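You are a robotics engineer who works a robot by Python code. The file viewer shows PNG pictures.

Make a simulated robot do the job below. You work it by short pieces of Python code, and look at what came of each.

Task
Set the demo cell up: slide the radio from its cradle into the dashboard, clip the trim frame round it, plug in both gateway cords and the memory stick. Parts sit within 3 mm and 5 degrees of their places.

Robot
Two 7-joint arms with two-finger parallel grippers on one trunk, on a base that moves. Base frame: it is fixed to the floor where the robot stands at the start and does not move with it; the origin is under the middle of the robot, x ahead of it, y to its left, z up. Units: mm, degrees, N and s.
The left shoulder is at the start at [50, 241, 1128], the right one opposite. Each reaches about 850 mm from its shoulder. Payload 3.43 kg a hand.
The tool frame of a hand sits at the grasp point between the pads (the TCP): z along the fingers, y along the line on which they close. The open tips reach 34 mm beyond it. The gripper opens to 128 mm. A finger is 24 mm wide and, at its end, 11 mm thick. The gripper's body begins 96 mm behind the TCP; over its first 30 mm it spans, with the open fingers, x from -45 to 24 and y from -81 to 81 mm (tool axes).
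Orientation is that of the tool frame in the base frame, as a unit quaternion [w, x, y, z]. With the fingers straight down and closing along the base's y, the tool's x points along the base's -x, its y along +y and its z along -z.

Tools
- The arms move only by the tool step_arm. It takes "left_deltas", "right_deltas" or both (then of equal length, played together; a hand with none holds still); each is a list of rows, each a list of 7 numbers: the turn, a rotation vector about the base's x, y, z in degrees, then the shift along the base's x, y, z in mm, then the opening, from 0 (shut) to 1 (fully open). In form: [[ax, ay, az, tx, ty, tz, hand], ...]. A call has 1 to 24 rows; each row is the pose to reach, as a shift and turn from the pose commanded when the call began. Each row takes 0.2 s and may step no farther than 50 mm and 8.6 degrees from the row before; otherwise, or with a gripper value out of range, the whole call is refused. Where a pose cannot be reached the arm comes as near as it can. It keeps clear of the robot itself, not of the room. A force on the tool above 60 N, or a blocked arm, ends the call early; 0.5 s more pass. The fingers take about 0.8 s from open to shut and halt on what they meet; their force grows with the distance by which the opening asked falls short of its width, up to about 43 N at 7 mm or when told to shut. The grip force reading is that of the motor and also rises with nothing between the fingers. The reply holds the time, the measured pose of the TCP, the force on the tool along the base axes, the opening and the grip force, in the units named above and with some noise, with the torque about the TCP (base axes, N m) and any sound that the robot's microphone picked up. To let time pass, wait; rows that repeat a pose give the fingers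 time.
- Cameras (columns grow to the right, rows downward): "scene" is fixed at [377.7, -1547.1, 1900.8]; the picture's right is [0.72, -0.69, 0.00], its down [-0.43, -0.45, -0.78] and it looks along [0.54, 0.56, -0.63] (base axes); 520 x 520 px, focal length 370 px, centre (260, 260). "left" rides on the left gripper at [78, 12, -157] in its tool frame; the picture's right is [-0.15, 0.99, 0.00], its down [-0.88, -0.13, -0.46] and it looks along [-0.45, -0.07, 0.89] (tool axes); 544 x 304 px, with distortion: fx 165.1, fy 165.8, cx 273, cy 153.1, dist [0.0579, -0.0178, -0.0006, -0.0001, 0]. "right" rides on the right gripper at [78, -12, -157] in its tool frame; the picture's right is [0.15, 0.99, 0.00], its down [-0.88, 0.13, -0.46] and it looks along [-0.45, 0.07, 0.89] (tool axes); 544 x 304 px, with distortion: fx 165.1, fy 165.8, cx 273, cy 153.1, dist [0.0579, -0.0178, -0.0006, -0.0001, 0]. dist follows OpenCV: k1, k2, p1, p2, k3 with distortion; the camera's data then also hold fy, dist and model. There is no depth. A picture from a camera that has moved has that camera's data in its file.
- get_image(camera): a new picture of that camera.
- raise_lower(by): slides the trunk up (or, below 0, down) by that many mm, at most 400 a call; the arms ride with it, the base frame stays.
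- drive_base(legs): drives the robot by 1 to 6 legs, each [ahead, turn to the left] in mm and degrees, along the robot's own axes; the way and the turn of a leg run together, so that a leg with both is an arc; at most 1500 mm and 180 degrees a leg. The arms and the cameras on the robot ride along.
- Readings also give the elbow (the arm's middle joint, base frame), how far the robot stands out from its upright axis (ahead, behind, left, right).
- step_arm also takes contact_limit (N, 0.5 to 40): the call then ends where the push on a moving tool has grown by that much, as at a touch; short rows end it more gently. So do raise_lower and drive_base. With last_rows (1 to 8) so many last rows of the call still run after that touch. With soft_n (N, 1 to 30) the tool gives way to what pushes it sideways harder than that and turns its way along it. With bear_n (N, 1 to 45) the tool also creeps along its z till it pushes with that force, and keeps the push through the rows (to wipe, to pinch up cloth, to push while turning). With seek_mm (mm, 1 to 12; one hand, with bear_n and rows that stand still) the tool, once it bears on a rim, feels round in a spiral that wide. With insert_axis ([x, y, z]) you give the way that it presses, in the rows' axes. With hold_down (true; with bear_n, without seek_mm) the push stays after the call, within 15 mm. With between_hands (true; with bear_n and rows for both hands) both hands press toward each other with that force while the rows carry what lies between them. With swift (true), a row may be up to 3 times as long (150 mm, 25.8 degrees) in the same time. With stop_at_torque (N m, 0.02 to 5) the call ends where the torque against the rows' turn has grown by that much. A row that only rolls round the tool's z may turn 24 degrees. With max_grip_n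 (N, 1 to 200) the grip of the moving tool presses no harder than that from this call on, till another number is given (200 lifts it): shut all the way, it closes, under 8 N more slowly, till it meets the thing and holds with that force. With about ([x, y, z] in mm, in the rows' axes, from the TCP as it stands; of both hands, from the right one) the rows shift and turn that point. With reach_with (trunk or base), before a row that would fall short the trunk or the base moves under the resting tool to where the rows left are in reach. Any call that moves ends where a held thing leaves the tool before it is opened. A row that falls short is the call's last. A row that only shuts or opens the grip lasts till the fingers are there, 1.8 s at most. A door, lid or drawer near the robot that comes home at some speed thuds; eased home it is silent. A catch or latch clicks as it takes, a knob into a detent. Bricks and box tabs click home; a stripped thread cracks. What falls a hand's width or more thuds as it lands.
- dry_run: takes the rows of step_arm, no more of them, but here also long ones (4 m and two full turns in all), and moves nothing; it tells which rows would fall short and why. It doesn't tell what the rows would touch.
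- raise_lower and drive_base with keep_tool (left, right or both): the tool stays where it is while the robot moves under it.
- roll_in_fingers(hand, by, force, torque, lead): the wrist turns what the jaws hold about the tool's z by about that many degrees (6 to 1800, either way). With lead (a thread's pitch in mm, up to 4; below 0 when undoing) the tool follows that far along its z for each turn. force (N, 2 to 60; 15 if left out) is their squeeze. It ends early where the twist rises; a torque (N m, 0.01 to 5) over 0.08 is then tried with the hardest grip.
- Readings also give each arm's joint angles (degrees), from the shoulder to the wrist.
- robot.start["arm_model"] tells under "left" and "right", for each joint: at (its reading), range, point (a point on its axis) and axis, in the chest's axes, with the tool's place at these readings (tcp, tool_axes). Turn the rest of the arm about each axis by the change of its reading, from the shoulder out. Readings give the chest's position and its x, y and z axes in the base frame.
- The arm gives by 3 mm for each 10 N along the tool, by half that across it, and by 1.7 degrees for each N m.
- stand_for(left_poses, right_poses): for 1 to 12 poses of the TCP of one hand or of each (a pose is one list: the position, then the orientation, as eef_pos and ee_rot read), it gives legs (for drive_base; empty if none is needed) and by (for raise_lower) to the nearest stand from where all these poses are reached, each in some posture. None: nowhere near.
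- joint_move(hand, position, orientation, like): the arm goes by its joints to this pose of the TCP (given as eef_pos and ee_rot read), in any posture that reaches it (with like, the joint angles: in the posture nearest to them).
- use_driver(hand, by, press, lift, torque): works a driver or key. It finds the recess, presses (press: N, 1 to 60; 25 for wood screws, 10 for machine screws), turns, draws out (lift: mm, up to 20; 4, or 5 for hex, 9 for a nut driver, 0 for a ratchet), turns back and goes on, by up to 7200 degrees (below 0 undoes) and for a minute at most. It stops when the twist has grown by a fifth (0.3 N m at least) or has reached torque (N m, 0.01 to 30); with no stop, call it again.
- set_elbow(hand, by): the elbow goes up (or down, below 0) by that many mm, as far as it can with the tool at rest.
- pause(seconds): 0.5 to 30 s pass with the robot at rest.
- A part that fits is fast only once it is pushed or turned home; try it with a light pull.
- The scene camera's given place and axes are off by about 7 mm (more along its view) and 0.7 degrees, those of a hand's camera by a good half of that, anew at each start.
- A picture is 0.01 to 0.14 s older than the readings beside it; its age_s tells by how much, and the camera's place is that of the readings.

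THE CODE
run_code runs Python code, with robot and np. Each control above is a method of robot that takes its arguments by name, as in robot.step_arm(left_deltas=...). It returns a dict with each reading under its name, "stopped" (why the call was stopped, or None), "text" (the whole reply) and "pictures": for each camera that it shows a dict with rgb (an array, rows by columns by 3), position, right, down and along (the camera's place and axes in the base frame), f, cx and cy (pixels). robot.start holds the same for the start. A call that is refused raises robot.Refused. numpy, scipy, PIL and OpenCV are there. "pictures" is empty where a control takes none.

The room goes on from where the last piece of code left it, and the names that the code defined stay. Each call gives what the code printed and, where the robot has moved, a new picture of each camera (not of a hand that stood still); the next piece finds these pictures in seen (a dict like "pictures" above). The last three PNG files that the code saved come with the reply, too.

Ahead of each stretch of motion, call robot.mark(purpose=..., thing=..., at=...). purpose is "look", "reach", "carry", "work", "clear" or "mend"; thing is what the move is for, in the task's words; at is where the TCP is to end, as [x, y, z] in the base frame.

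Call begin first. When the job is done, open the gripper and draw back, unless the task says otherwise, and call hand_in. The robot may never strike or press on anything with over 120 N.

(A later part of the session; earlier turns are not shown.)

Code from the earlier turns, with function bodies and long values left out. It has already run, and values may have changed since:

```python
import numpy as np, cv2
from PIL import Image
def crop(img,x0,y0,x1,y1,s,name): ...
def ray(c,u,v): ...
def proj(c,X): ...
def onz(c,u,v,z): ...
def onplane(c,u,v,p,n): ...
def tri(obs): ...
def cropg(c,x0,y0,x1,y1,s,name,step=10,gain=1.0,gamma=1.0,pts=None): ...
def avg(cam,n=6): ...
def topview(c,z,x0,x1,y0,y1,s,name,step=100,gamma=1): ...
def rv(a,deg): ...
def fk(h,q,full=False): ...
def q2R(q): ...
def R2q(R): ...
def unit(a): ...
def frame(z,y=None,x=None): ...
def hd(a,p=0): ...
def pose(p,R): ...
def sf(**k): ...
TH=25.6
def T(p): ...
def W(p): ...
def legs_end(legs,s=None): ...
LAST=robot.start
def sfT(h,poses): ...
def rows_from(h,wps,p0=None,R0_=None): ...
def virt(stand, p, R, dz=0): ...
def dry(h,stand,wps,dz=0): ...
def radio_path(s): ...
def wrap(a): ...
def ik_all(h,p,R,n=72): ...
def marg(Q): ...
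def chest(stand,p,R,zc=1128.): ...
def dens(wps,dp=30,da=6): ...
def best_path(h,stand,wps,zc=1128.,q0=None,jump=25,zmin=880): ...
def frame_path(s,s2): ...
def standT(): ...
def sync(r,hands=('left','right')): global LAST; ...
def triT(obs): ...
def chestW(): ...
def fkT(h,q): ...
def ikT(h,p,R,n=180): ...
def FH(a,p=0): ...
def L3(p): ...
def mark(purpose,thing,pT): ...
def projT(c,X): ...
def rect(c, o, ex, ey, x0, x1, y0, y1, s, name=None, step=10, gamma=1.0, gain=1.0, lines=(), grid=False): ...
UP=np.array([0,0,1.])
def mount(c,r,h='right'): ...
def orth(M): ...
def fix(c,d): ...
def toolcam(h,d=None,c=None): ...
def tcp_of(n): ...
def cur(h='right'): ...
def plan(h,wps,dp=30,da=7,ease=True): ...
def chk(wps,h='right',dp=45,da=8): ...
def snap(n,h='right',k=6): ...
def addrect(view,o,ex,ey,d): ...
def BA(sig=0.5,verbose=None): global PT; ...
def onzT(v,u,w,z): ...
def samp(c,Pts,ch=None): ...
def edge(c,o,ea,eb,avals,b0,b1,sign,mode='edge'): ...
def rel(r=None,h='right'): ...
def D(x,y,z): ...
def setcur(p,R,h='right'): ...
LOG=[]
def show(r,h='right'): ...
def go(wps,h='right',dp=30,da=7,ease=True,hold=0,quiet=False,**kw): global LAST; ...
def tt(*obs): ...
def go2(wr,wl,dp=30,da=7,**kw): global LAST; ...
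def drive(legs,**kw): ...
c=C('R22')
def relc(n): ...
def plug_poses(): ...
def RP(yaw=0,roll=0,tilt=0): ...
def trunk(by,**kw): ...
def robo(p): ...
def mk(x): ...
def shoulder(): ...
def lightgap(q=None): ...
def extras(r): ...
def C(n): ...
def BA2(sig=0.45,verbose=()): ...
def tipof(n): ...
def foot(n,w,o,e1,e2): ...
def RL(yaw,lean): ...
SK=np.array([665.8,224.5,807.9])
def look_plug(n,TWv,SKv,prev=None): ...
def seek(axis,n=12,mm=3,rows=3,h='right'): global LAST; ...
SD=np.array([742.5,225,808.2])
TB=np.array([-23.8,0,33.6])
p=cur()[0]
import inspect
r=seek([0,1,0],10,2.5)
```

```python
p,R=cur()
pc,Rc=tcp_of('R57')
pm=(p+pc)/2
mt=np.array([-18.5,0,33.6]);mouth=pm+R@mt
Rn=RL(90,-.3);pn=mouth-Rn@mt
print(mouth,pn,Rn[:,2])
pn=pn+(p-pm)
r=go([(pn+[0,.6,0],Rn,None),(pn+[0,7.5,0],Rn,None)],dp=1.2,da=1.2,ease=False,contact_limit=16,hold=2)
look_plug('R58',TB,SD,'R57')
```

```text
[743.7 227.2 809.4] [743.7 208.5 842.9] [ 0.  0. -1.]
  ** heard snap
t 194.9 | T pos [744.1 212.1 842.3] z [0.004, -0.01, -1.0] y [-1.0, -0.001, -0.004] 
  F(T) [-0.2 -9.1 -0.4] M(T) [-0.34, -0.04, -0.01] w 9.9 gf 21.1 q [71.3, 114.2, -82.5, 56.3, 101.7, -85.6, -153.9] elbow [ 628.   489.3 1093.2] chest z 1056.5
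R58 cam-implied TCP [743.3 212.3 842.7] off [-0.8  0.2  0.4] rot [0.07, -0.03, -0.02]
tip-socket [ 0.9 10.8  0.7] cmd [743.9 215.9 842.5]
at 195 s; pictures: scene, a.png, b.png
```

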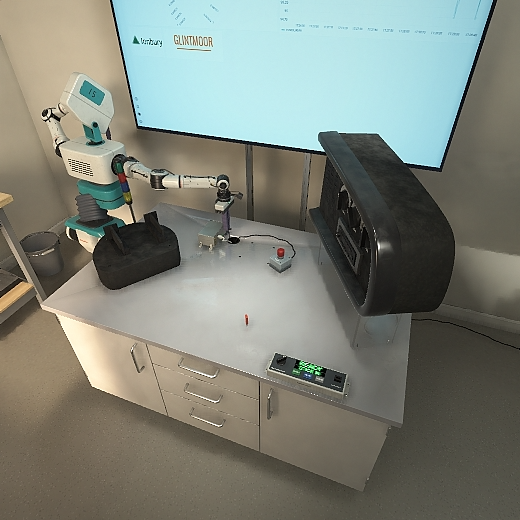

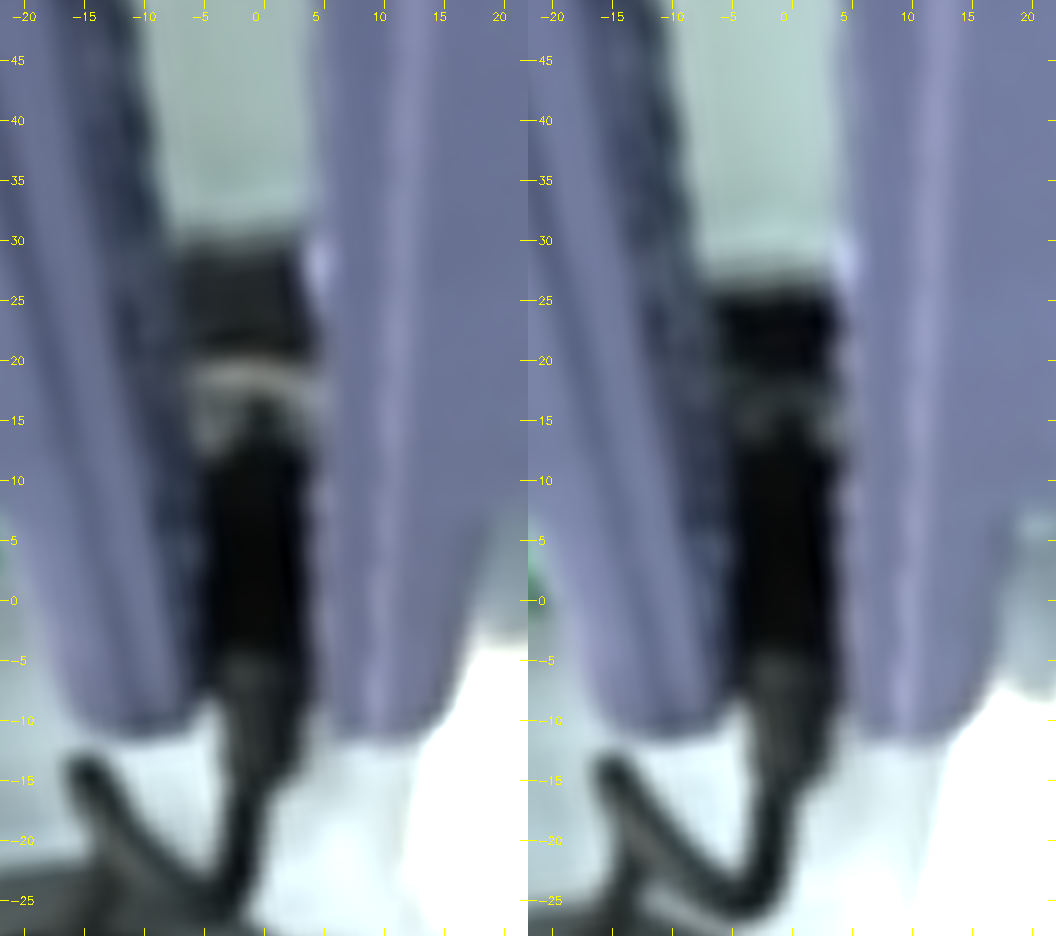

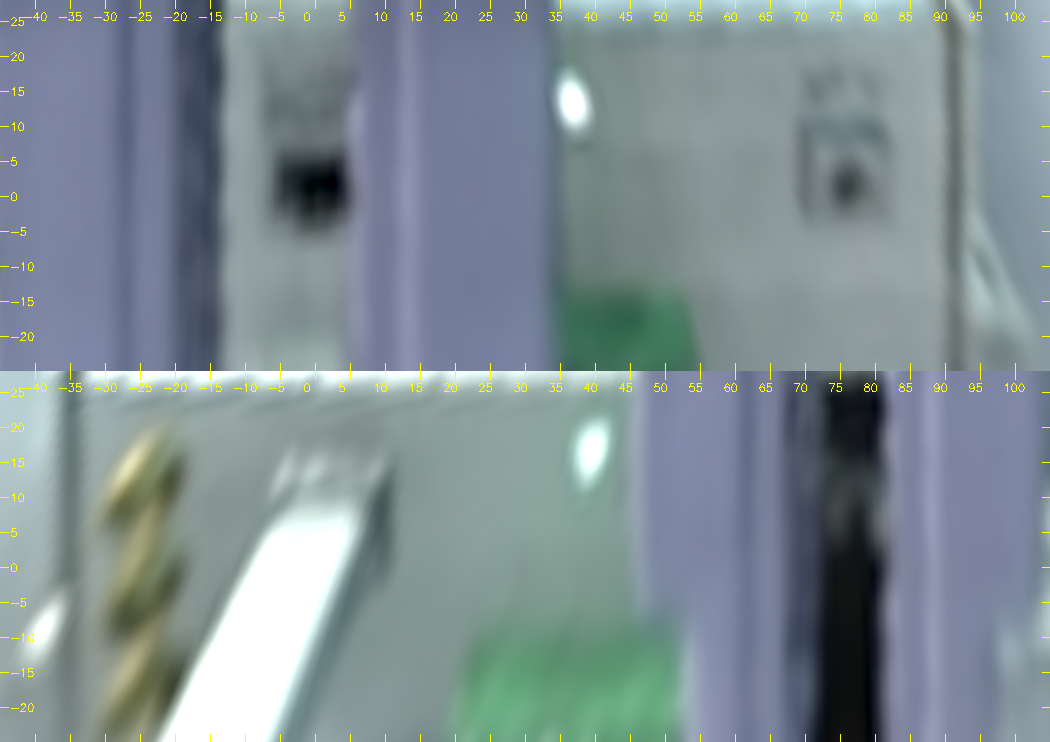

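```python
p,R=cur()
mark('work','gateway power cord',[743.9,210.6,842.5])
r=go([([p[0],210.4,p[2]],R,None)],dp=1.5,ease=False,hold=3)
snap('R59',k=4)
```

```text
t 196.4 | T pos [744.3 211.4 841.9] z [-0.001, 0.013, -1.0] y [-1.0, -0.004, 0.001] 
  F(T) [-1.1  4.2 -2.6] M(T) [0.09, 0.05, 0.01] w 9.9 gf 21.0 q [71.1, 112.6, -82.3, 53.4, 101.9, -87.1, -155.4] elbow [ 633.6  488.4 1093.1] chest z 1056.5
R59 cam-implied TCP [744.1 211.4 842.2] off [-0.2  0.   0.3] rot [-0.05, 0.04, -0.01]
at 196 s; pictures: scene
```

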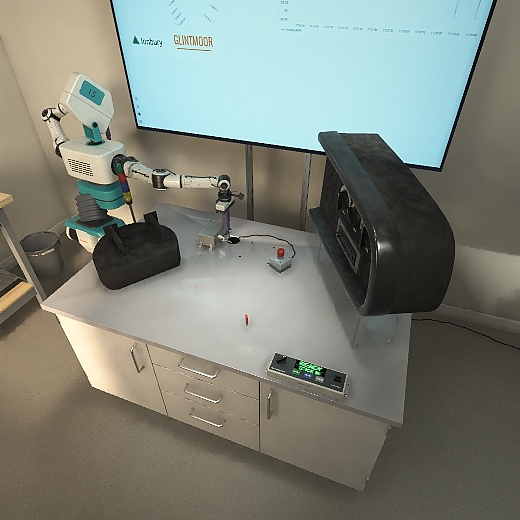

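```python
p,R=cur()
mark('clear','gateway power cord',[743.7,200,885])
q=np.array([743.7,212.8,842.2])
r=go([(q,R,None),(q,R,24)],dp=3,ease=False,hold=1)
r=go([(q+[0,-1,14],R,24),(q+[0,-22,42],R,24)],dp=14)
print('gap',lightgap())
snap('R60',k=6)
a=[rect(C(v),SK,[1,0,0],UP,-45,115,-45,28,6,step=5,gamma=.8,gain=1.5) for v in ('R43','R60')]
Image.fromarray(np.vstack(a)).save('b.png')
```

```text
t 197.2 | T pos [744.  212.7 841.9] z [0.002, 0.004, -1.0] y [-1.0, -0.007, -0.002] 
  F(T) [ 0.   0.5 -0.1] M(T) [0.0, -0.01, 0.01] w 24.0 gf 0.0 q [71.3, 113.4, -82.6, 54.9, 101.9, -86.4, -154.8] elbow [ 633.   491.8 1094.4] chest z 1056.5
t 198.7 | T pos [745.7 190.4 883.8] z [0.002, 0.004, -1.0] y [-1.0, -0.007, -0.002] 
  F(T) [ 0.1 -0.2 -0.1] M(T) [-0.02, -0.0, 0.04] w 24.0 gf 0.0 q [65.0, 107.4, -67.8, 40.9, 96.4, -94.6, -161.2] elbow [ 666.8  479.4 1094.5] chest z 1056.5
gap 43
R60 cam-implied TCP [744.6 189.3 884.9] off [-1.  -1.1  1.1] rot [0.07, -0.11, -0.13]
at 199 s; pictures: scene, right, b.png
```

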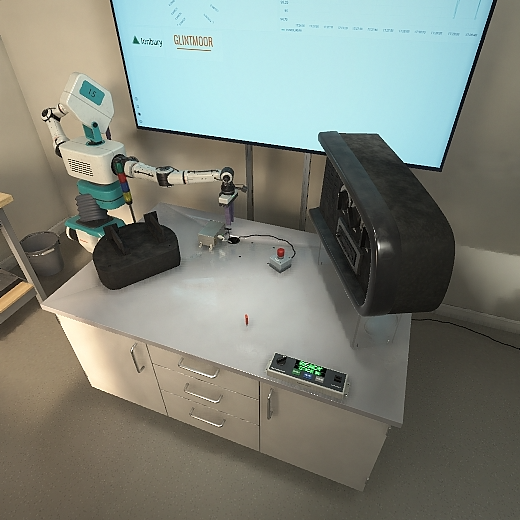

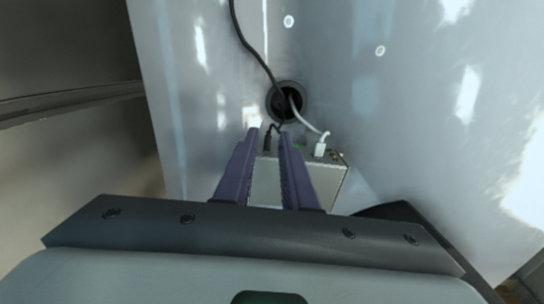

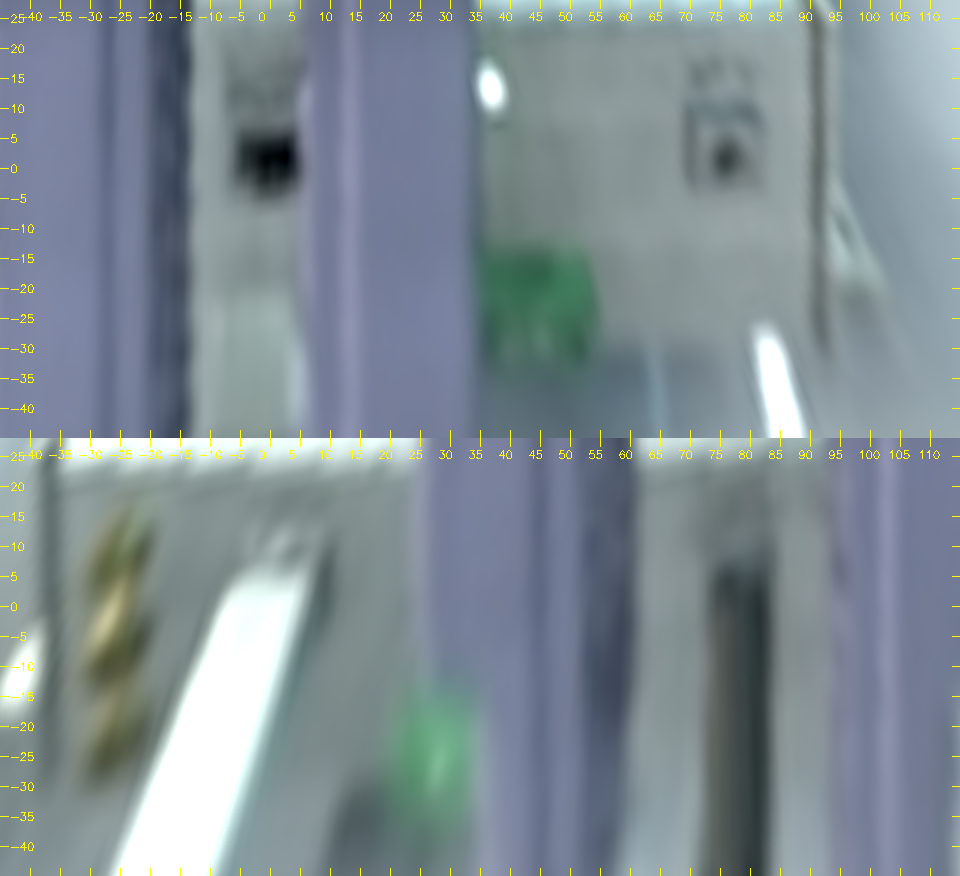

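```python
a=rect(C('R60'),[0,0,810],[1,0,0],[0,1,0],620,790,140,260,6,step=10,gamma=.8,gain=1.3)
Image.fromarray(a).save('a.png')
```

```text
at 199 s; pictures: a.png
```

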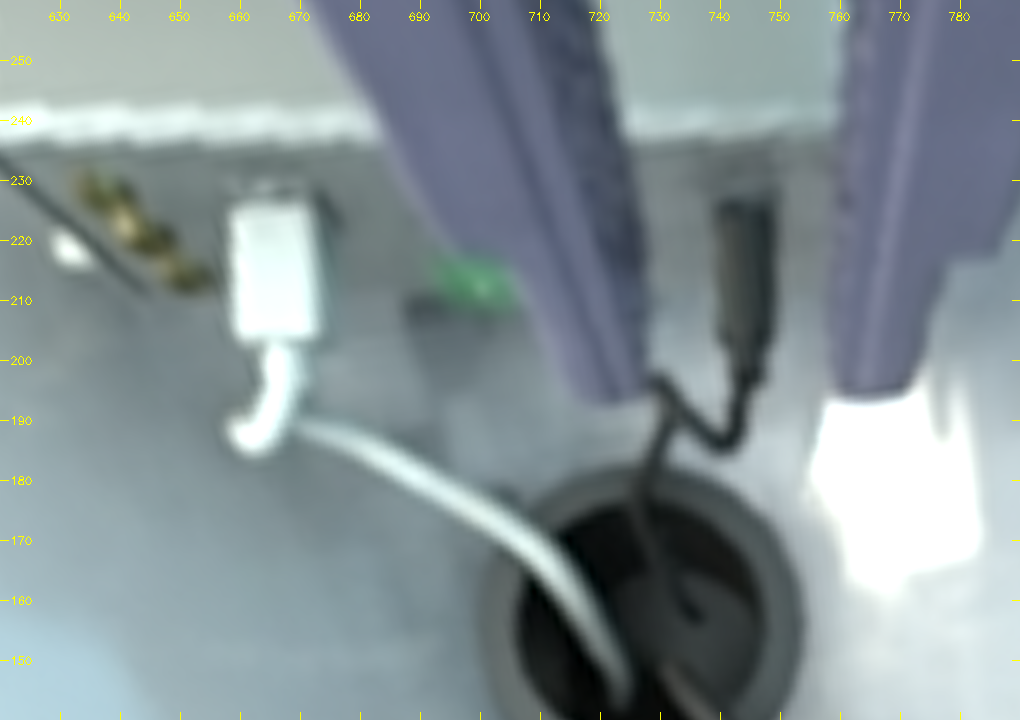

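```python
snap('S60',cam='scene',k=12)
c=C('S60')
cropg(c,260,345,356,405,11,'a.png',gamma=.8)
cropg(c,232,305,262,333,24,'b.png',step=5)
rect(c,[0,0,800],[0,-1,0],[1,0,0],260,580,-10,130,3.4,'c.png',step=20,gamma=.7)
print(standT(),shoulder(),robo(cur()[0]),robo(cur('left')[0]) )
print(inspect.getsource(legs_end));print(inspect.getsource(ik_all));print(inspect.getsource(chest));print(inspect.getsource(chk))
```

```text
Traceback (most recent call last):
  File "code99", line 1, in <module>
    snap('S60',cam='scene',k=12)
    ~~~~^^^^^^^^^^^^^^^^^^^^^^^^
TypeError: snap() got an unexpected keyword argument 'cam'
at 199 s; pictures: none, as the robot has not moved
```

```python
snap('S60','scene',12)
c=C('S60')
cropg(c,260,345,356,405,11,'a.png',gamma=.8)
cropg(c,232,305,262,333,24,'b.png',step=5)
rect(c,[0,0,800],[0,-1,0],[1,0,0],260,580,-10,130,3.4,'c.png',step=20,gamma=.7)
print(standT(),shoulder(),robo(cur()[0]),robo(cur('left')[0]) )
```

```text
(np.float64(736.7768577032805), np.float64(1015.6533424121047), -6.100000000000001) [ 761.   770.9 1056.5] [-352.2 -173.9  884.2] [ 300.1  686.9 1063.6]
at 199 s; pictures: a.png, b.png, c.png
```

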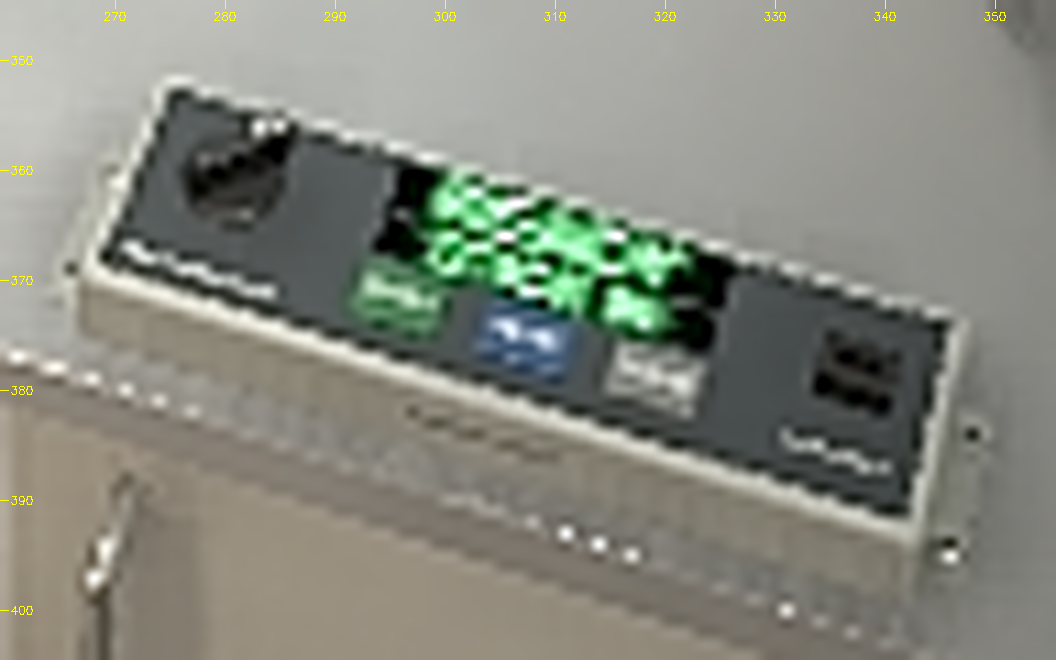

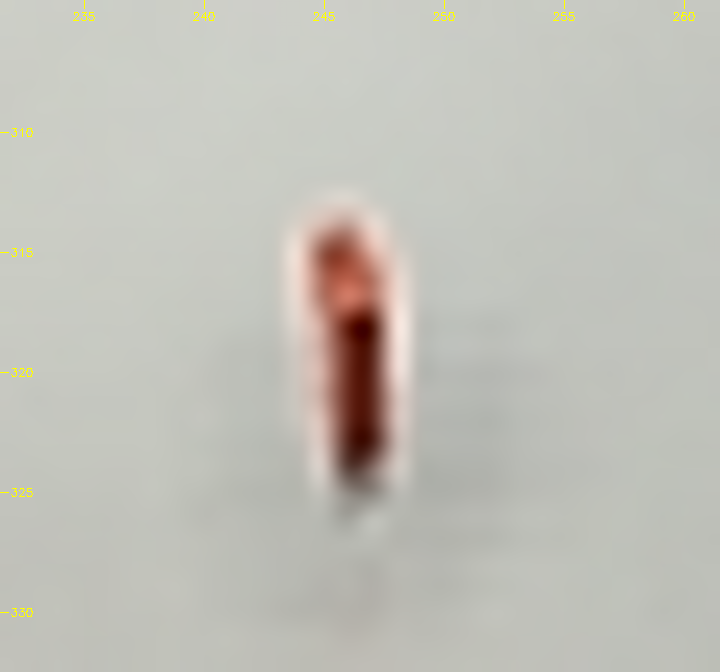

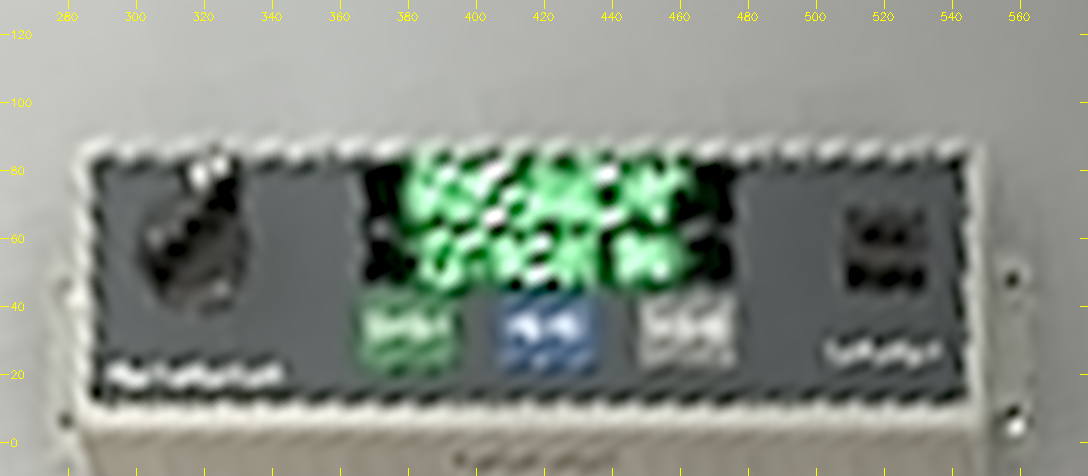

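```python
last=None
for i,r in enumerate(LOG):
    if 'robot x, y, heading' not in r: continue
    s=r['robot x, y, heading'];sT=(*T([s[0],s[1],0])[:2].round(0),round(s[2]-TH,1),r['chest position'][2])
    if last is None or np.abs(np.array(sT)-last).max()>4:
        print(i,r['time_s'],[float(x) for x in sT],'tcp',T(r['right_eef_pos']),'el',T(r['right_elbow']),r['right_joint angles'],r['stands out'])
    last=np.array(sT)
print([ (j['range']) for j in robot.start['arm_model']['right']['joints']] if 'joints' in robot.start['arm_model']['right'] else robot.start['arm_model']['right'])
```

```text
0 60.2 [-324.0, 327.0, 16.7, 1127.8] tcp [ 384.5 -399.1 1109.6] el [  13.5  -67.4 1008.9] [49.4, 47.8, 16.3, 51.3, -44.1, -41.9, -37.4] [499.0, 280.0, 388.0, 933.0]
8 71.3 [-297.0, 337.0, 29.8, 1128.7] tcp [ 503.3 -144.8 1104.3] el [ 86.9  35.8 945. ] [32.1, 41.7, 22.5, 79.6, -38.9, -56.8, -44.2] [478.0, 280.0, 388.0, 852.0]
25 110.7 [-297.0, 337.0, 29.8, 1227.5] tcp [ 111.6 -176.3 1144.2] el [-174.9 -147.1 1289.2] [75.0, 131.6, -60.1, 95.8, 102.3, -107.0, -31.7] [355.0, 280.0, 550.0, 715.0]
26 122.9 [204.0, 1049.0, -5.1, 1227.0] tcp [ 241.7  389.  1143.8] el [  47.7  617.6 1402.9] [45.5, 143.4, -63.2, 95.9, 123.7, -83.8, -41.4] [355.0, 280.0, 550.0, 715.0]
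27 129.5 [531.0, 1015.0, -5.3, 1227.7] tcp [ 573.9  359.8 1144.3] el [ 379.1  588.5 1400.6] [45.5, 143.4, -63.2, 95.9, 123.7, -83.8, -41.4] [355.0, 280.0, 550.0, 715.0]
28 131.7 [684.0, 1020.0, 1.3, 1228.1] tcp [ 796.1  370.  1142.6] el [ 577.5  575.1 1400.4] [45.5, 143.5, -63.1, 95.9, 123.7, -83.8, -41.3] [356.0, 280.0, 550.0, 714.0]
29 133.3 [737.0, 1016.0, -6.0, 1227.7] tcp [ 768.2  359.2 1143.5] el [ 575.8  594.1 1401.1] [45.5, 143.4, -63.1, 95.9, 123.6, -83.9, -41.3] [355.0, 280.0, 550.0, 714.0]
31 138.5 [737.0, 1016.0, -6.1, 1057.8] tcp [656.  160.4 905.8] el [ 641.9  490.7 1124.4] [56.2, 114.9, -75.3, 36.1, 109.2, -83.7, -74.6] [355.0, 280.0, 550.0, 911.0]
{'at': [-22.54, 139.3, 49.23, 103.36, 136.81, -92.17, 45.3], 'range': [[-66.0, 170.0], [-23.0, 147.0], [-147.0, 147.0], [2.0, 144.0], [-164.0, 164.0], [-115.0, 115.0], [-172.0, 172.0]], 'point': [[50.0, -176.8, 0.0], [50.0, -241.2, 0.0], [77.0, -301.8, 65.1], [155.9, -431.8, 221.2], [232.8, -373.7, 239.5], [376.4, -229.0, 247.3], [376.4, -229.0, 192.3]], 'axis': [[0.0, -1.0, 0.0], [-0.9236, 0.0, 0.3833], [0.2906, -0.6521, 0.7003], [-0.5363, 0.4951, 0.6836], [0.7038, 0.7094, 0.0384], [0.7099, -0.7043, 0.0004], [0.0007, 0.0, -1.0]], 'slides': [False, False, False, False, False, False, False], 'tcp': [376.5, -229.0, 11.3], 'tool_axes': [[-1.0, 0.0013, -0.0007], [0.0013, 1.0, 0.0], [0.0007, 0.0, -1.0]]}
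at 199 s; pictures: none, as the robot has not moved
```

```python
for n in ('R1','R31','R32','L1'): print(n,tcp_of(n)[0])
Image.fromarray(np.vstack([cv2.resize(C(n)['rgb'],None,fx=1.8,fy=1.8,interpolation=cv2.INTER_CUBIC) for n in ('R1','R31')])).save('a.png')
c=C('S60')
P=np.array([[164,-557,z] for z in (760,1020,1100,1200,1350)]+[[411,-455,1105],[55,-515,810],[55,-515,1100],[55,-515,1200]])
cropg(c,260,110,480,420,3.4,'b.png',step=20,gamma=.7,pts=projT(c,P))
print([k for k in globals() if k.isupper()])
```

```text
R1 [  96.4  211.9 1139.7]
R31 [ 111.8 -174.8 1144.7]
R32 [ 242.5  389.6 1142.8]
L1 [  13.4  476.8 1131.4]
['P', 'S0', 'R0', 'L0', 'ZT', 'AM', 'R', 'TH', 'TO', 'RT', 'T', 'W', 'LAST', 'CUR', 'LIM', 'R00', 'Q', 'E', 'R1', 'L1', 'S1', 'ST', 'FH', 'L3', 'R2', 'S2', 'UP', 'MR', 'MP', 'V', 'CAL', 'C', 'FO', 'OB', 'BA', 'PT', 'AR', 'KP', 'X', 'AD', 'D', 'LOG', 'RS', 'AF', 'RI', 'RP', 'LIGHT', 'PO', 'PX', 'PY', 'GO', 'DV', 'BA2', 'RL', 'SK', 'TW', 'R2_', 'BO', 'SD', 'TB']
at 199 s; pictures: a.png, b.png
```

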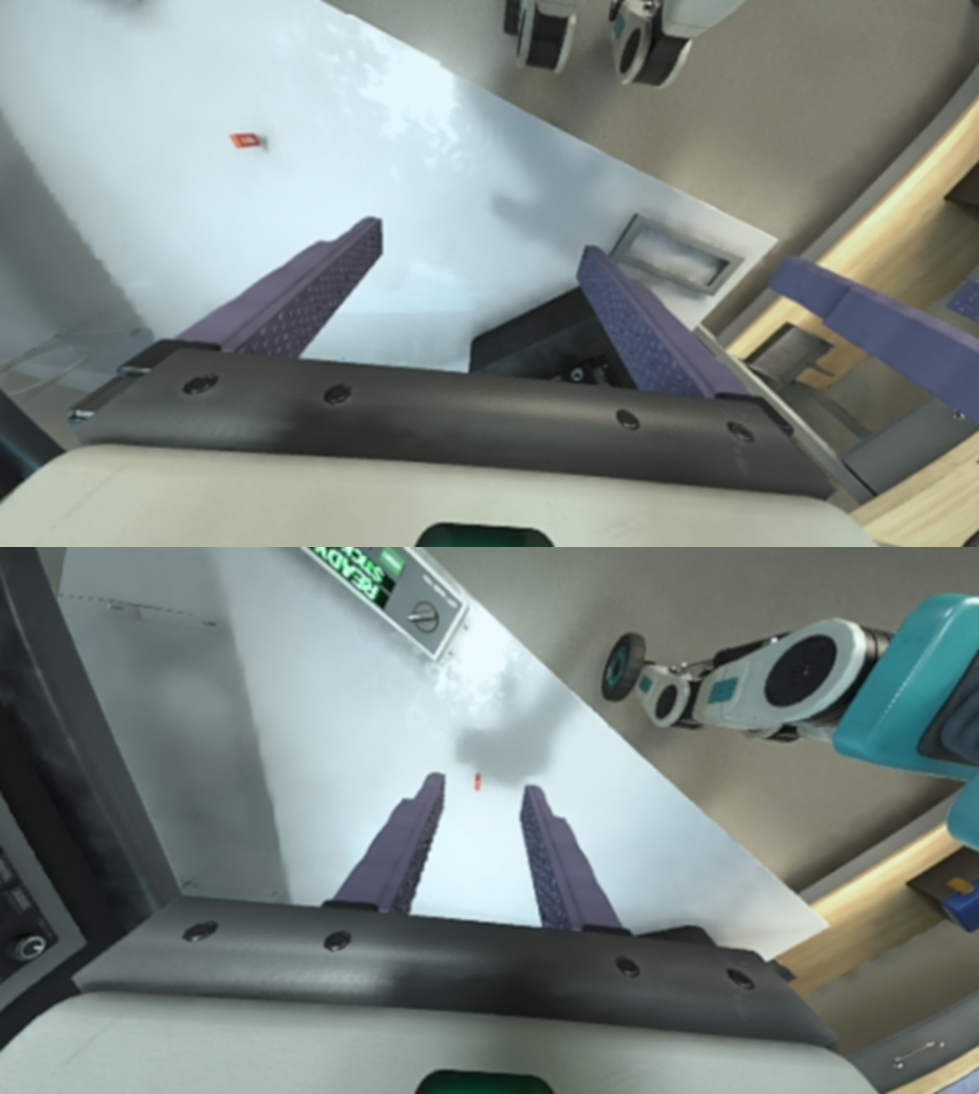

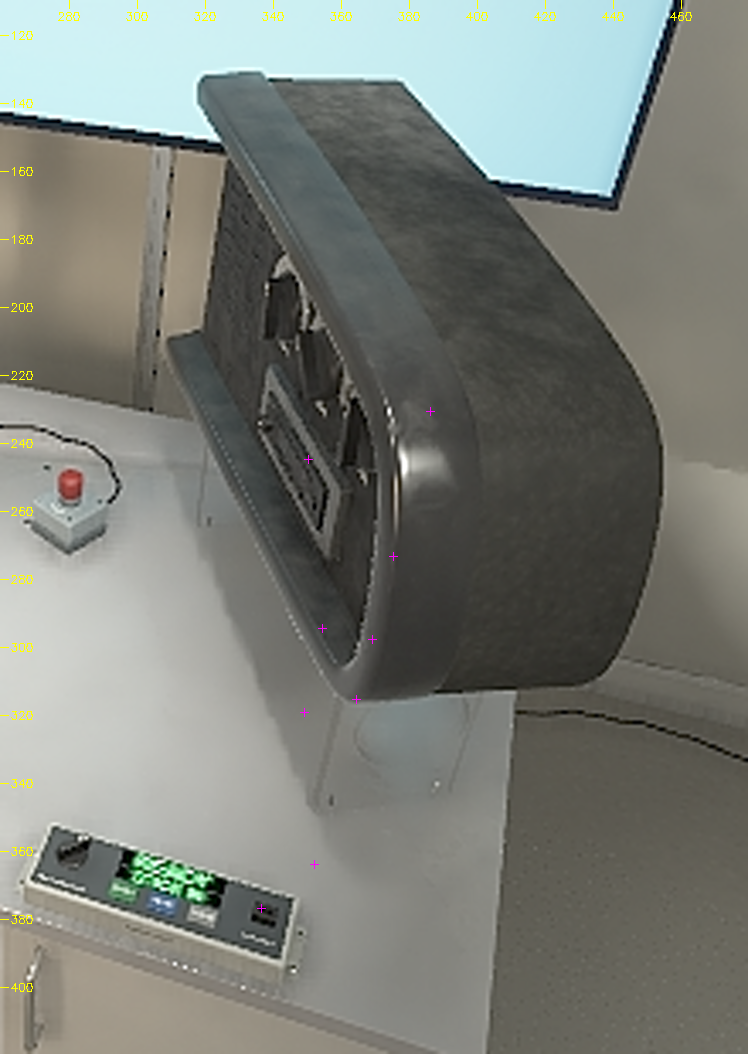

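```python
import time
t0=time.time()
def stick_path(yaw):
    return [([170,-140,1000],RL(25,0)),([200,-125,825],RL(25,0)),([200,-125,925],RL(25,0)),([55,-515,925],RL(yaw,0)),([55,-515,855],RL(yaw,0))]
for st in [(-303,-20,0),(-303,-100,0),(-303,-20,15),(-303,-100,15),(-303,-150,30),(-303,-50,-15),(-340,-50,0)]:
    for zc in (1128,1227):
        o=[]
        for yaw in (90,-90):
            v,Q_=best_path('right',st,stick_path(yaw),zc)
            o.append((round(float(v)),None if Q_ is None else Q_[-1].round().astype(int).tolist()))
        print(st,zc,o)
print(time.time()-t0)
```

```text
(-303, -20, 0) 1128 [(12, [2, 95, -13, 106, 92, -78, -75, 69, -550, 24]), (12, [2, 95, -13, 106, -88, 78, -75, 69, -550, 24])]
(-303, -20, 0) 1227 [(25, [-5, 71, -4, 100, 70, -85, -79, 61, -534, -104]), (27, [-3, 75, -8, 100, 73, -82, 102, 65, -539, -86])]
(-303, -100, 0) 1128 [(20, [51, 85, -56, 116, 85, -87, -60, 89, -549, -18]), (20, [51, 85, -56, 116, -95, 87, -60, 89, -549, -18])]
(-303, -100, 0) 1227 [(28, [33, 80, -53, 111, 74, -75, -60, 99, -543, -54]), (28, [33, 80, -53, 111, 74, -75, 120, 99, -543, -54])]
(-303, -20, 15) 1128 [(18, [54, 119, -77, 113, 99, -66, -81, -54, -522, 82]), (18, [71, 118, -86, 113, -87, 74, -80, -69, -525, 43])]
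(-303, -20, 15) 1227 [(23, [53, 109, -91, 107, 91, -52, -78, -17, -540, 50]), (23, [65, 110, -100, 107, 88, -56, 102, -29, -540, 33])]
(-303, -100, 15) 1128 [(16, [41, 117, -65, 125, 96, -62, -64, -27, -525, 102]), (16, [70, 114, -84, 125, 89, -76, 117, -50, -533, 38])]
(-303, -100, 15) 1227 [(17, [29, 107, -70, 119, 83, -48, -57, 21, -543, 66]), (17, [16, 109, -61, 119, 85, -44, 124, 36, -541, 81])]
(-303, -150, 30) 1128 [(4, [59, 137, -88, 136, 92, -61, -62, -134, -467, 109]), (4, [102, 140, -102, 136, 80, -93, 116, -170, -454, -51])]
(-303, -150, 30) 1227 [(6, [61, 124, -108, 129, 74, -47, -51, -90, -509, 71]), (5, [53, 123, -103, 129, 75, -43, 131, -73, -513, 87])]
(-303, -50, -15) 1128 [(19, [85, 63, -91, 97, 87, -86, -71, 208, -508, -13]), (19, [101, 62, -111, 97, 94, -78, 109, 212, -505, 24])]
(-303, -50, -15) 1227 [(16, [56, 58, -69, 92, 73, -83, -74, 203, -495, -93]), (16, [63, 59, -78, 92, 76, -79, 107, 208, -498, -76])]
(-340, -50, 0) 1128 [(23, [85, 83, -91, 103, 88, -84, -70, 107, -546, -5]), (22, [85, 83, -91, 103, 88, -84, 110, 107, -546, -5])]
(-340, -50, 0) 1227 [(35, [72, 79, -94, 97, 83, -69, -70, 126, -541, -26]), (35, [72, 79, -94, 97, 83, -69, 110, 126, -541, -26])]
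0.45471811294555664
at 199 s; pictures: none, as the robot has not moved
```

```python
def fromrobo(p,st=None):
    st=st or standT();return rv([0,0,1],st[2])@np.array(p,float)+[st[0],st[1],0]
pt=fromrobo([110,-660,1146]);Rt=RL(standT()[2]+50,0)
mark('clear','gateway cords',pt)
r=trunk(170);show(r)
chk([(pt,Rt,None)])
v,Q_=best_path('right',standT(),[cur(),(pt,Rt)],r['chest position'][2],q0=r['right_joint angles']);print(v,Q_.round())
```

```text
stop None [1017.7, 473.5, 1226.8] [355.0, 280.0, 550.0, 920.0]
t 201.4 | T pos [ 744.4  191.3 1053.8] z [0.001, 0.006, -1.0] y [-1.0, -0.007, -0.001] 
  F(T) [ 0.7 -0.1 -0.3] M(T) [-0.01, 0.0, 0.01] w 24.0 gf 0.2 q [64.3, 107.6, -67.7, 41.2, 96.9, -94.3, -161.0] elbow [ 663.9  479.9 1265.5] chest z 1226.8
every row is in reach
11.288308104771641 [[  72.  107.  -69.   42.   91.  -97. -161.  -17. -543.   29.]
 [  64.  113.  -69.   52.  100.  -94. -150.  -41. -534.   52.]
 [  60.  118.  -69.   60.  105.  -92. -140.  -58. -524.   71.]
 [  55.  123.  -68.   67.  110.  -90. -131.  -70. -512.   92.]
 [  55.  126.  -67.   73.  111.  -90. -122.  -82. -503.  103.]
 [  54.  129.  -65.   79.  112.  -90. -113.  -92. -493.  114.]
 [  49.  134.  -64.   84.  118.  -87. -106.  -96. -478.  139.]
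 [  52.  135.  -62.   88.  116.  -90.  -96. -109. -472.  135.]
 [  60.  135.  -59.   93.  111.  -97.  -85. -122. -474.  112.]]
at 201 s; pictures: scene, right, left
```

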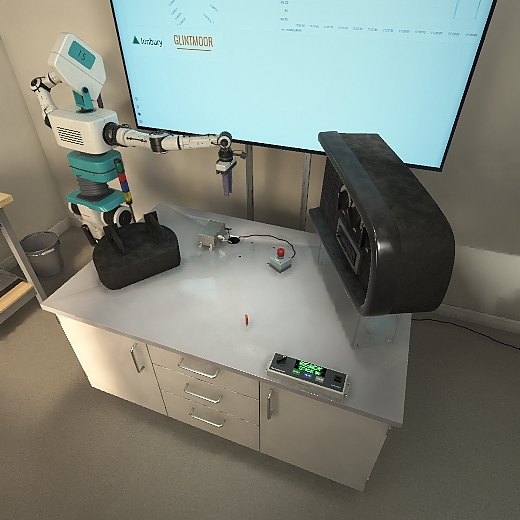

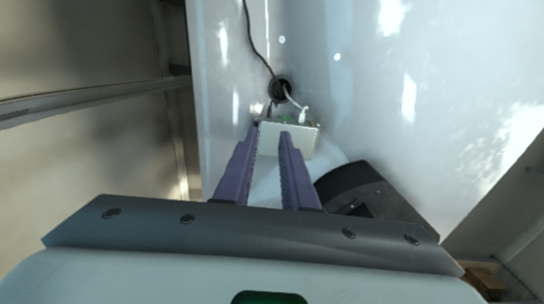

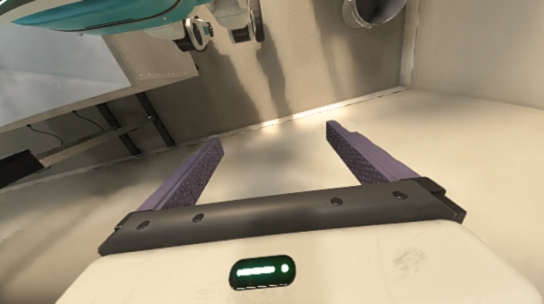

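```python
r=go([(pt,Rt,None)],dp=35,da=8)
st=standT()
for legs in ([(-720,6.1)],[(-330,0),(-380,6.1)]):
    print(legs,np.round(legs_end(legs,st),1))
```

```text
t 203.2 | T pos [ 777.8  348.6 1146.4] z [-0.008, -0.003, -1.0] y [-0.686, 0.728, 0.003] 
  F(T) [-0.4 -0.1  0.1] M(T) [-0.01, -0.03, 0.0] w 24.0 gf 0.0 q [65.1, 132.2, -58.5, 92.6, 106.9, -101.4, -82.8] elbow [ 567.7  548.4 1317.2] chest z 1226.9
[(-720, 6.1)] [  18.1 1053.9   -0. ]
[(-330, 0), (-380, 6.1)] [  29.4 1070.9   -0. ]
at 203 s; pictures: scene, right
```

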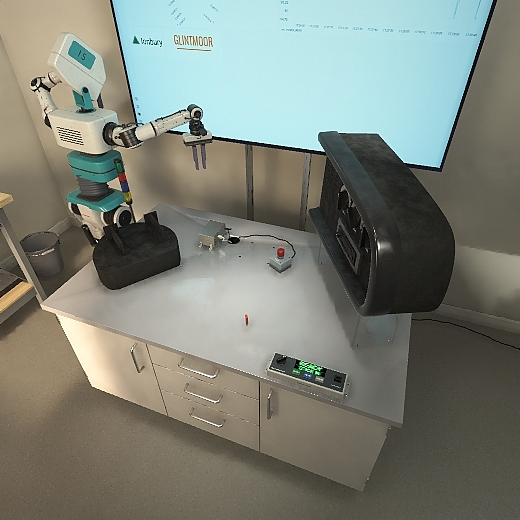

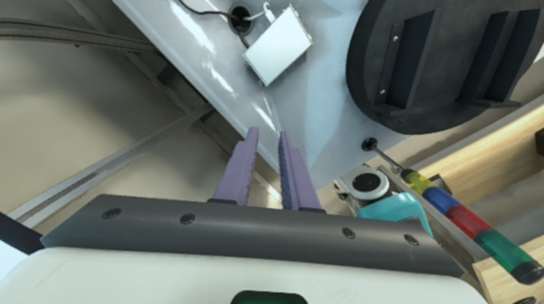

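```python
snap('R61',k=4);snap('S61','scene',4)
P=np.array([[608,694,1172],[608,694,760]])
cropg(C('R61'),340,120,544,304,4,'a.png',step=20,gamma=.7,pts=projT(C('R61'),P))
cropg(C('S61'),80,100,180,240,6,'b.png',step=20,gamma=.7,pts=projT(C('S61'),P))
```

```text
R61 cam-implied TCP [ 777.   349.3 1146.6] off [-0.8  0.7  0.2] rot [0.04, -0.1, -0.04]
at 203 s; pictures: a.png, b.png
```

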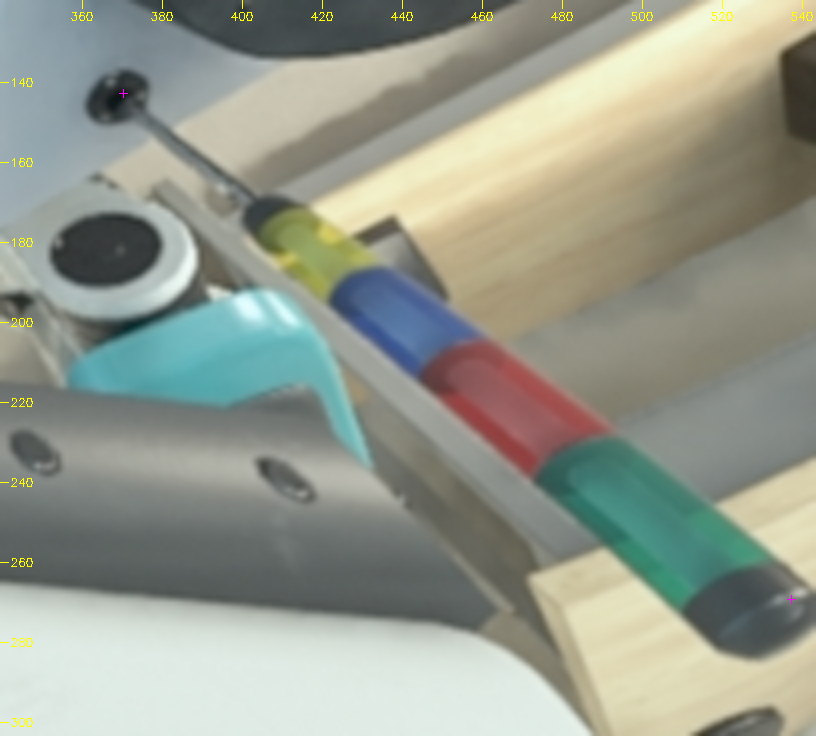

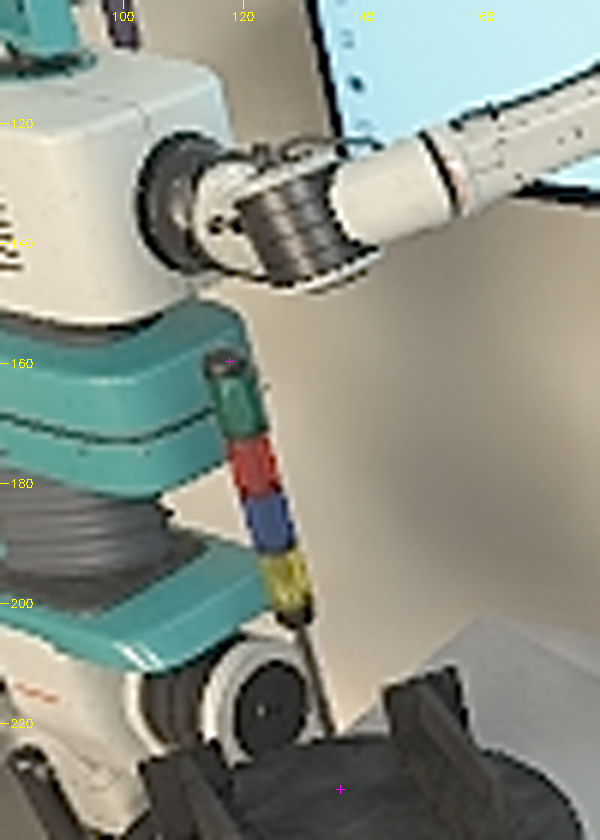

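```python
mark('reach','memory stick',[200,-125,825])
r=drive([(-330,0),(-380,6.1)])
st=standT()
wp=[(fromrobo([380,-470,1110]),RL(st[2]+38,0),30),(fromrobo([500,-110,1040]),RL(st[2]+25,0),40)]
chk(wp)
v,Q_=best_path('right',st,[cur()]+[w[:2] for w in wp],r['chest position'][2],q0=r['right_joint angles']);print(v,Q_[::3].round())
print([w[0] for w in wp],robo(r['left_eef_pos']))
```

```text
stop None stand [  29.3 1072.8   -0.1] [356.0, 280.0, 549.0, 750.0]
every row is in reach
-50.0 [[ 130.   27.   75.   93. -125.  -83. -171.  252. -397.  177.]
 [ 103.   20.   69.  101. -105. -104. -172.  327. -364.   70.]
 [  90.   11.   64.  105.  -97. -115. -161.  351. -316.    8.]
 [ 118.   -8.   91.  105. -117.  -86. -137.  325. -218.  143.]
 [  87.  -11.   65.  101.  -92. -115. -127.  358. -198.   -5.]
 [ 134.  -22.  124.  106. -128.  -70.  -99.  267. -138.  197.]
 [ 144.   48. -146.  106.  120.  -73.    4.  192. -462.  166.]
 [ 119.   43. -116.  101.  110.  -82.   22.  262. -441.  109.]
 [ 119.   26. -121.   91.  117.  -74.   28.  305. -362.  130.]]
[array([ 408.5,  602.2, 1110. ]), array([ 529.1,  962. , 1040. ])] [ 306.9  236.1 1232.1]
at 208 s; pictures: scene, right, left
```

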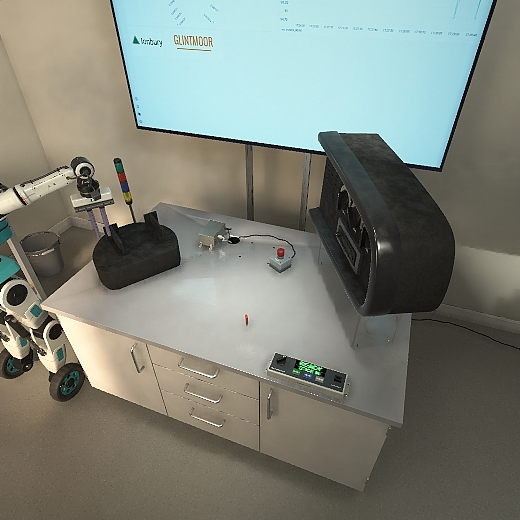

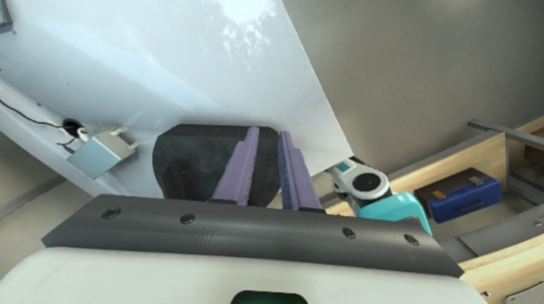

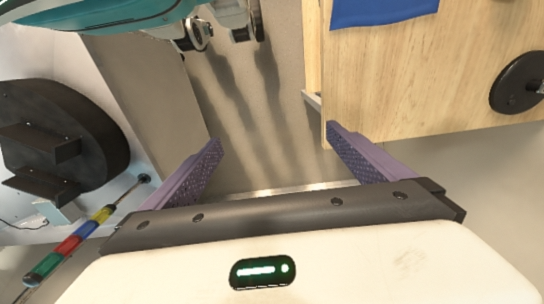

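```python
SS=(-340,-50,0)
for yaw in (90,-90):
    w=[(fromrobo([380,-470,1110],SS),RL(38,0)),(fromrobo([500,-110,1040],SS),RL(25,0))]+stick_path(yaw)[1:]
    print(yaw,dry('right',SS,w)['text'])
    w=[(fromrobo([330,-590,1000],SS),RL(38,0)),(fromrobo([500,-110,1020],SS),RL(25,0))]+stick_path(yaw)[1:]
    d=dry('right',SS,w);print(yaw,d['text'],list(d.keys()))
print(LAST['right_joint angles'])
```

```text
90 every row is in reach
90 every row is in reach ['stopped', 'text', 'every row is in reach', 'pictures']
-90 every row is in reach
-90 every row is in reach ['stopped', 'text', 'every row is in reach', 'pictures']
[65.2, 132.1, -58.6, 92.3, 107.0, -101.4, -83.1]
at 208 s; pictures: scene
```

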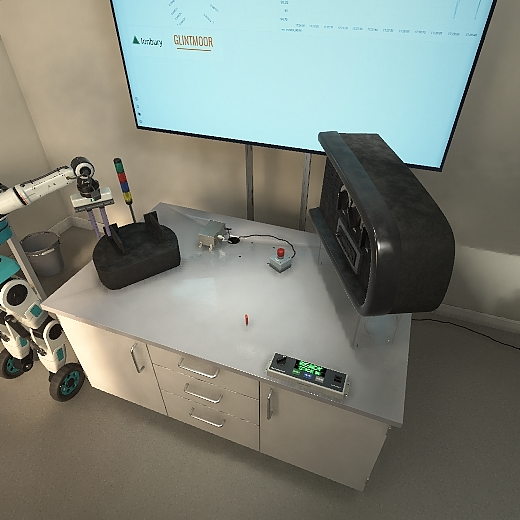

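```python
snap('L62','left',3)
for uv in ((518,86),(400,28),(438,10),(326,145)): print(uv,onzT(C('L62'),*uv,850))
st=standT();el=robo(LAST['left_elbow']);print(el)
for f in np.linspace(0,1,7):
    s=legs_end([(-580*f,90*f+1e-3)],st);print(np.round(s),fromrobo(el,s).round())
wp=[(fromrobo([360,-520,1060]),RL(st[2]+38,0),30),(fromrobo([500,-110,1030]),RL(st[2]+25,0),40)]
chk(wp)
v,Q_=best_path('right',st,[cur()]+[w[:2] for w in wp],1227,q0=LAST['right_joint angles'],jump=35);print(v,Q_[::3].round())
Image.fromarray(np.vstack([cv2.resize(C(n)['rgb'],None,fx=1.6,fy=1.6,interpolation=cv2.INTER_CUBIC) for n in ('L1','L62')])).save('a.png')
```

```text
L62 cam-implied TCP [ 335.8 1309.6 1231.4] off [-0.9  1.2 -0.7] rot [0.07, -0.03, 0.09]
Traceback (most recent call last):
  File "code109", line 2, in <module>
    for uv in ((518,86),(400,28),(438,10),(326,145)): print(uv,onzT(C('L62'),*uv,850))
                                                               ~~~~^^^^^^^^^^^^^^^^^^
  File "code28", line 40, in onzT
    def onzT(v,u,w,z): return T(onz(C(v),u,w,z))
                                    ~^^^
  File "code72", line 18, in C
    c=fix(V[n][1],CAL[V[n][0]]);return fix(c,DV[n]) if n in DV else c
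          ~^^^
TypeError: unhashable type: 'dict'
at 208 s; pictures: none, as the robot has not moved
```

```python
for uv in ((518,86),(400,28),(438,10),(326,145)): print(uv,onzT('L62',*uv,850))
st=standT();el=robo(LAST['left_elbow']);print(el)
for f in np.linspace(0,1,7):
    s=legs_end([(-580*f,90*f+1e-3)],st);print(np.round(s),fromrobo(el,s).round())
wp=[(fromrobo([360,-520,1060]),RL(st[2]+38,0),30),(fromrobo([500,-110,1030]),RL(st[2]+25,0),40)]
chk(wp)
v,Q_=best_path('right',st,[cur()]+[w[:2] for w in wp],1227,q0=LAST['right_joint angles'],jump=35);print(v,Q_[::3].round())
Image.fromarray(np.vstack([cv2.resize(C(n)['rgb'],None,fx=1.6,fy=1.6,interpolation=cv2.INTER_CUBIC) for n in ('L1','L62')])).save('a.png')
```

```text
(518, 86) [ 419.8 2027.1  850. ]
(400, 28) [ 225.1 1657.1  850. ]
(438, 10) [ 202.3 1741.7  850. ]
(326, 145) [ 527.4 1473.3  850. ]
[ 192.6  487.2 1347.3]
[  29. 1073.   -0.] [ 223. 1560. 1347.]
[ -66. 1060.   15.] [  -5. 1581. 1347.]
[-155. 1024.   30.] [-231. 1542. 1347.]
[-232.  965.   45.] [-439. 1446. 1347.]
[-291.  889.   60.] [-616. 1300. 1347.]
[-328.  800.   75.] [-748. 1113. 1347.]
[-341.  704.   90.] [-827.  898. 1347.]
every row is in reach
8.427063410735393 [[  64.  133.  -59.   93.  108. -100.  -84. -125. -479.   95.]
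 [  54.  130.  -56.  100.  112.  -91.  -69.  -94. -490.  117.]
 [  45.  121.  -48.  104.  111.  -87.  -53.  -47. -513.  114.]
 [  36.  108.  -34.  103.  105.  -90.  -38.   14. -540.   78.]
 [  37.   85.  -21.  103.   89. -106.  -22.   86. -549.  -18.]
 [  70.   76.  -55.  108.   90. -106.   -4.  138. -539.  -20.]
 [  80.   65.  -68.  108.   90. -104.   11.  199. -513.  -18.]
 [  79.   49.  -67.  104.   87. -106.   24.  263. -465.  -32.]
 [  83.   35.  -72.   95.   85. -104.   32.  313. -404.  -27.]]
at 208 s; pictures: scene, a.png
```

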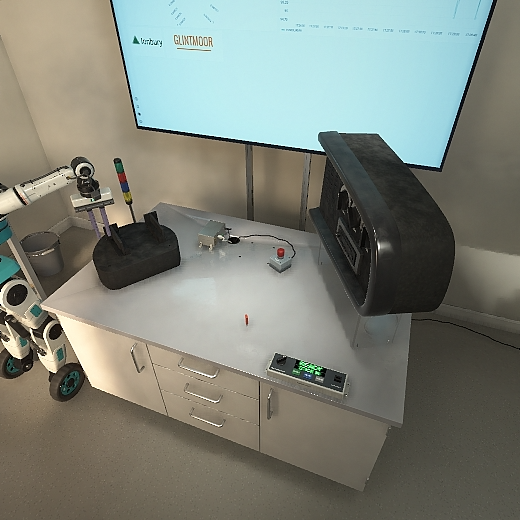

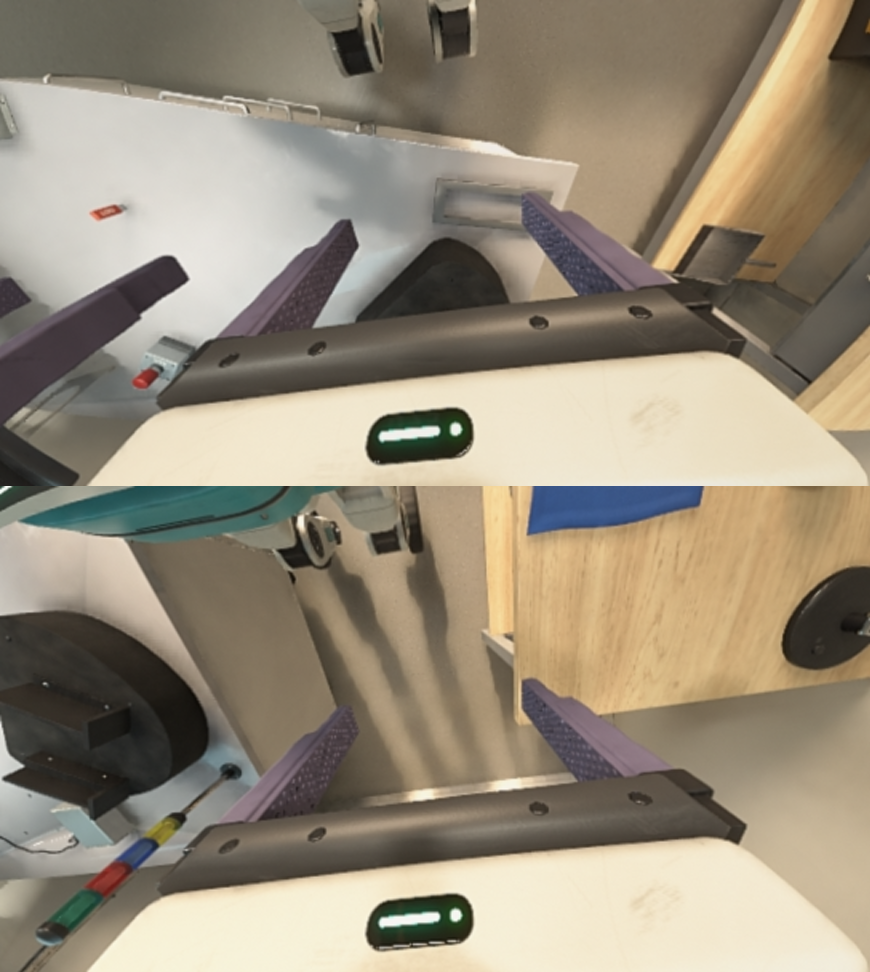

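```python
snap('R62',k=2)
a=[rect(C(n),[0,0,0],[0,-1,0],[1,0,0],-1500,900,-1500,100,.22,step=300,gamma=.8,lines=[[(-1000,-880),(50,-880),(650,-340)]]) for n in ('S60','R31','R62','R1','R32','L1')]
Image.fromarray(np.vstack([np.hstack(a[:2]),np.hstack(a[2:4]),np.hstack(a[4:])])).save('a.png')
```

```text
R62 cam-implied TCP [ 133.7  412.  1145.7] off [-1.7 -0.2  1. ] rot [0.01, 0.03, -0.02]
at 208 s; pictures: a.png
```

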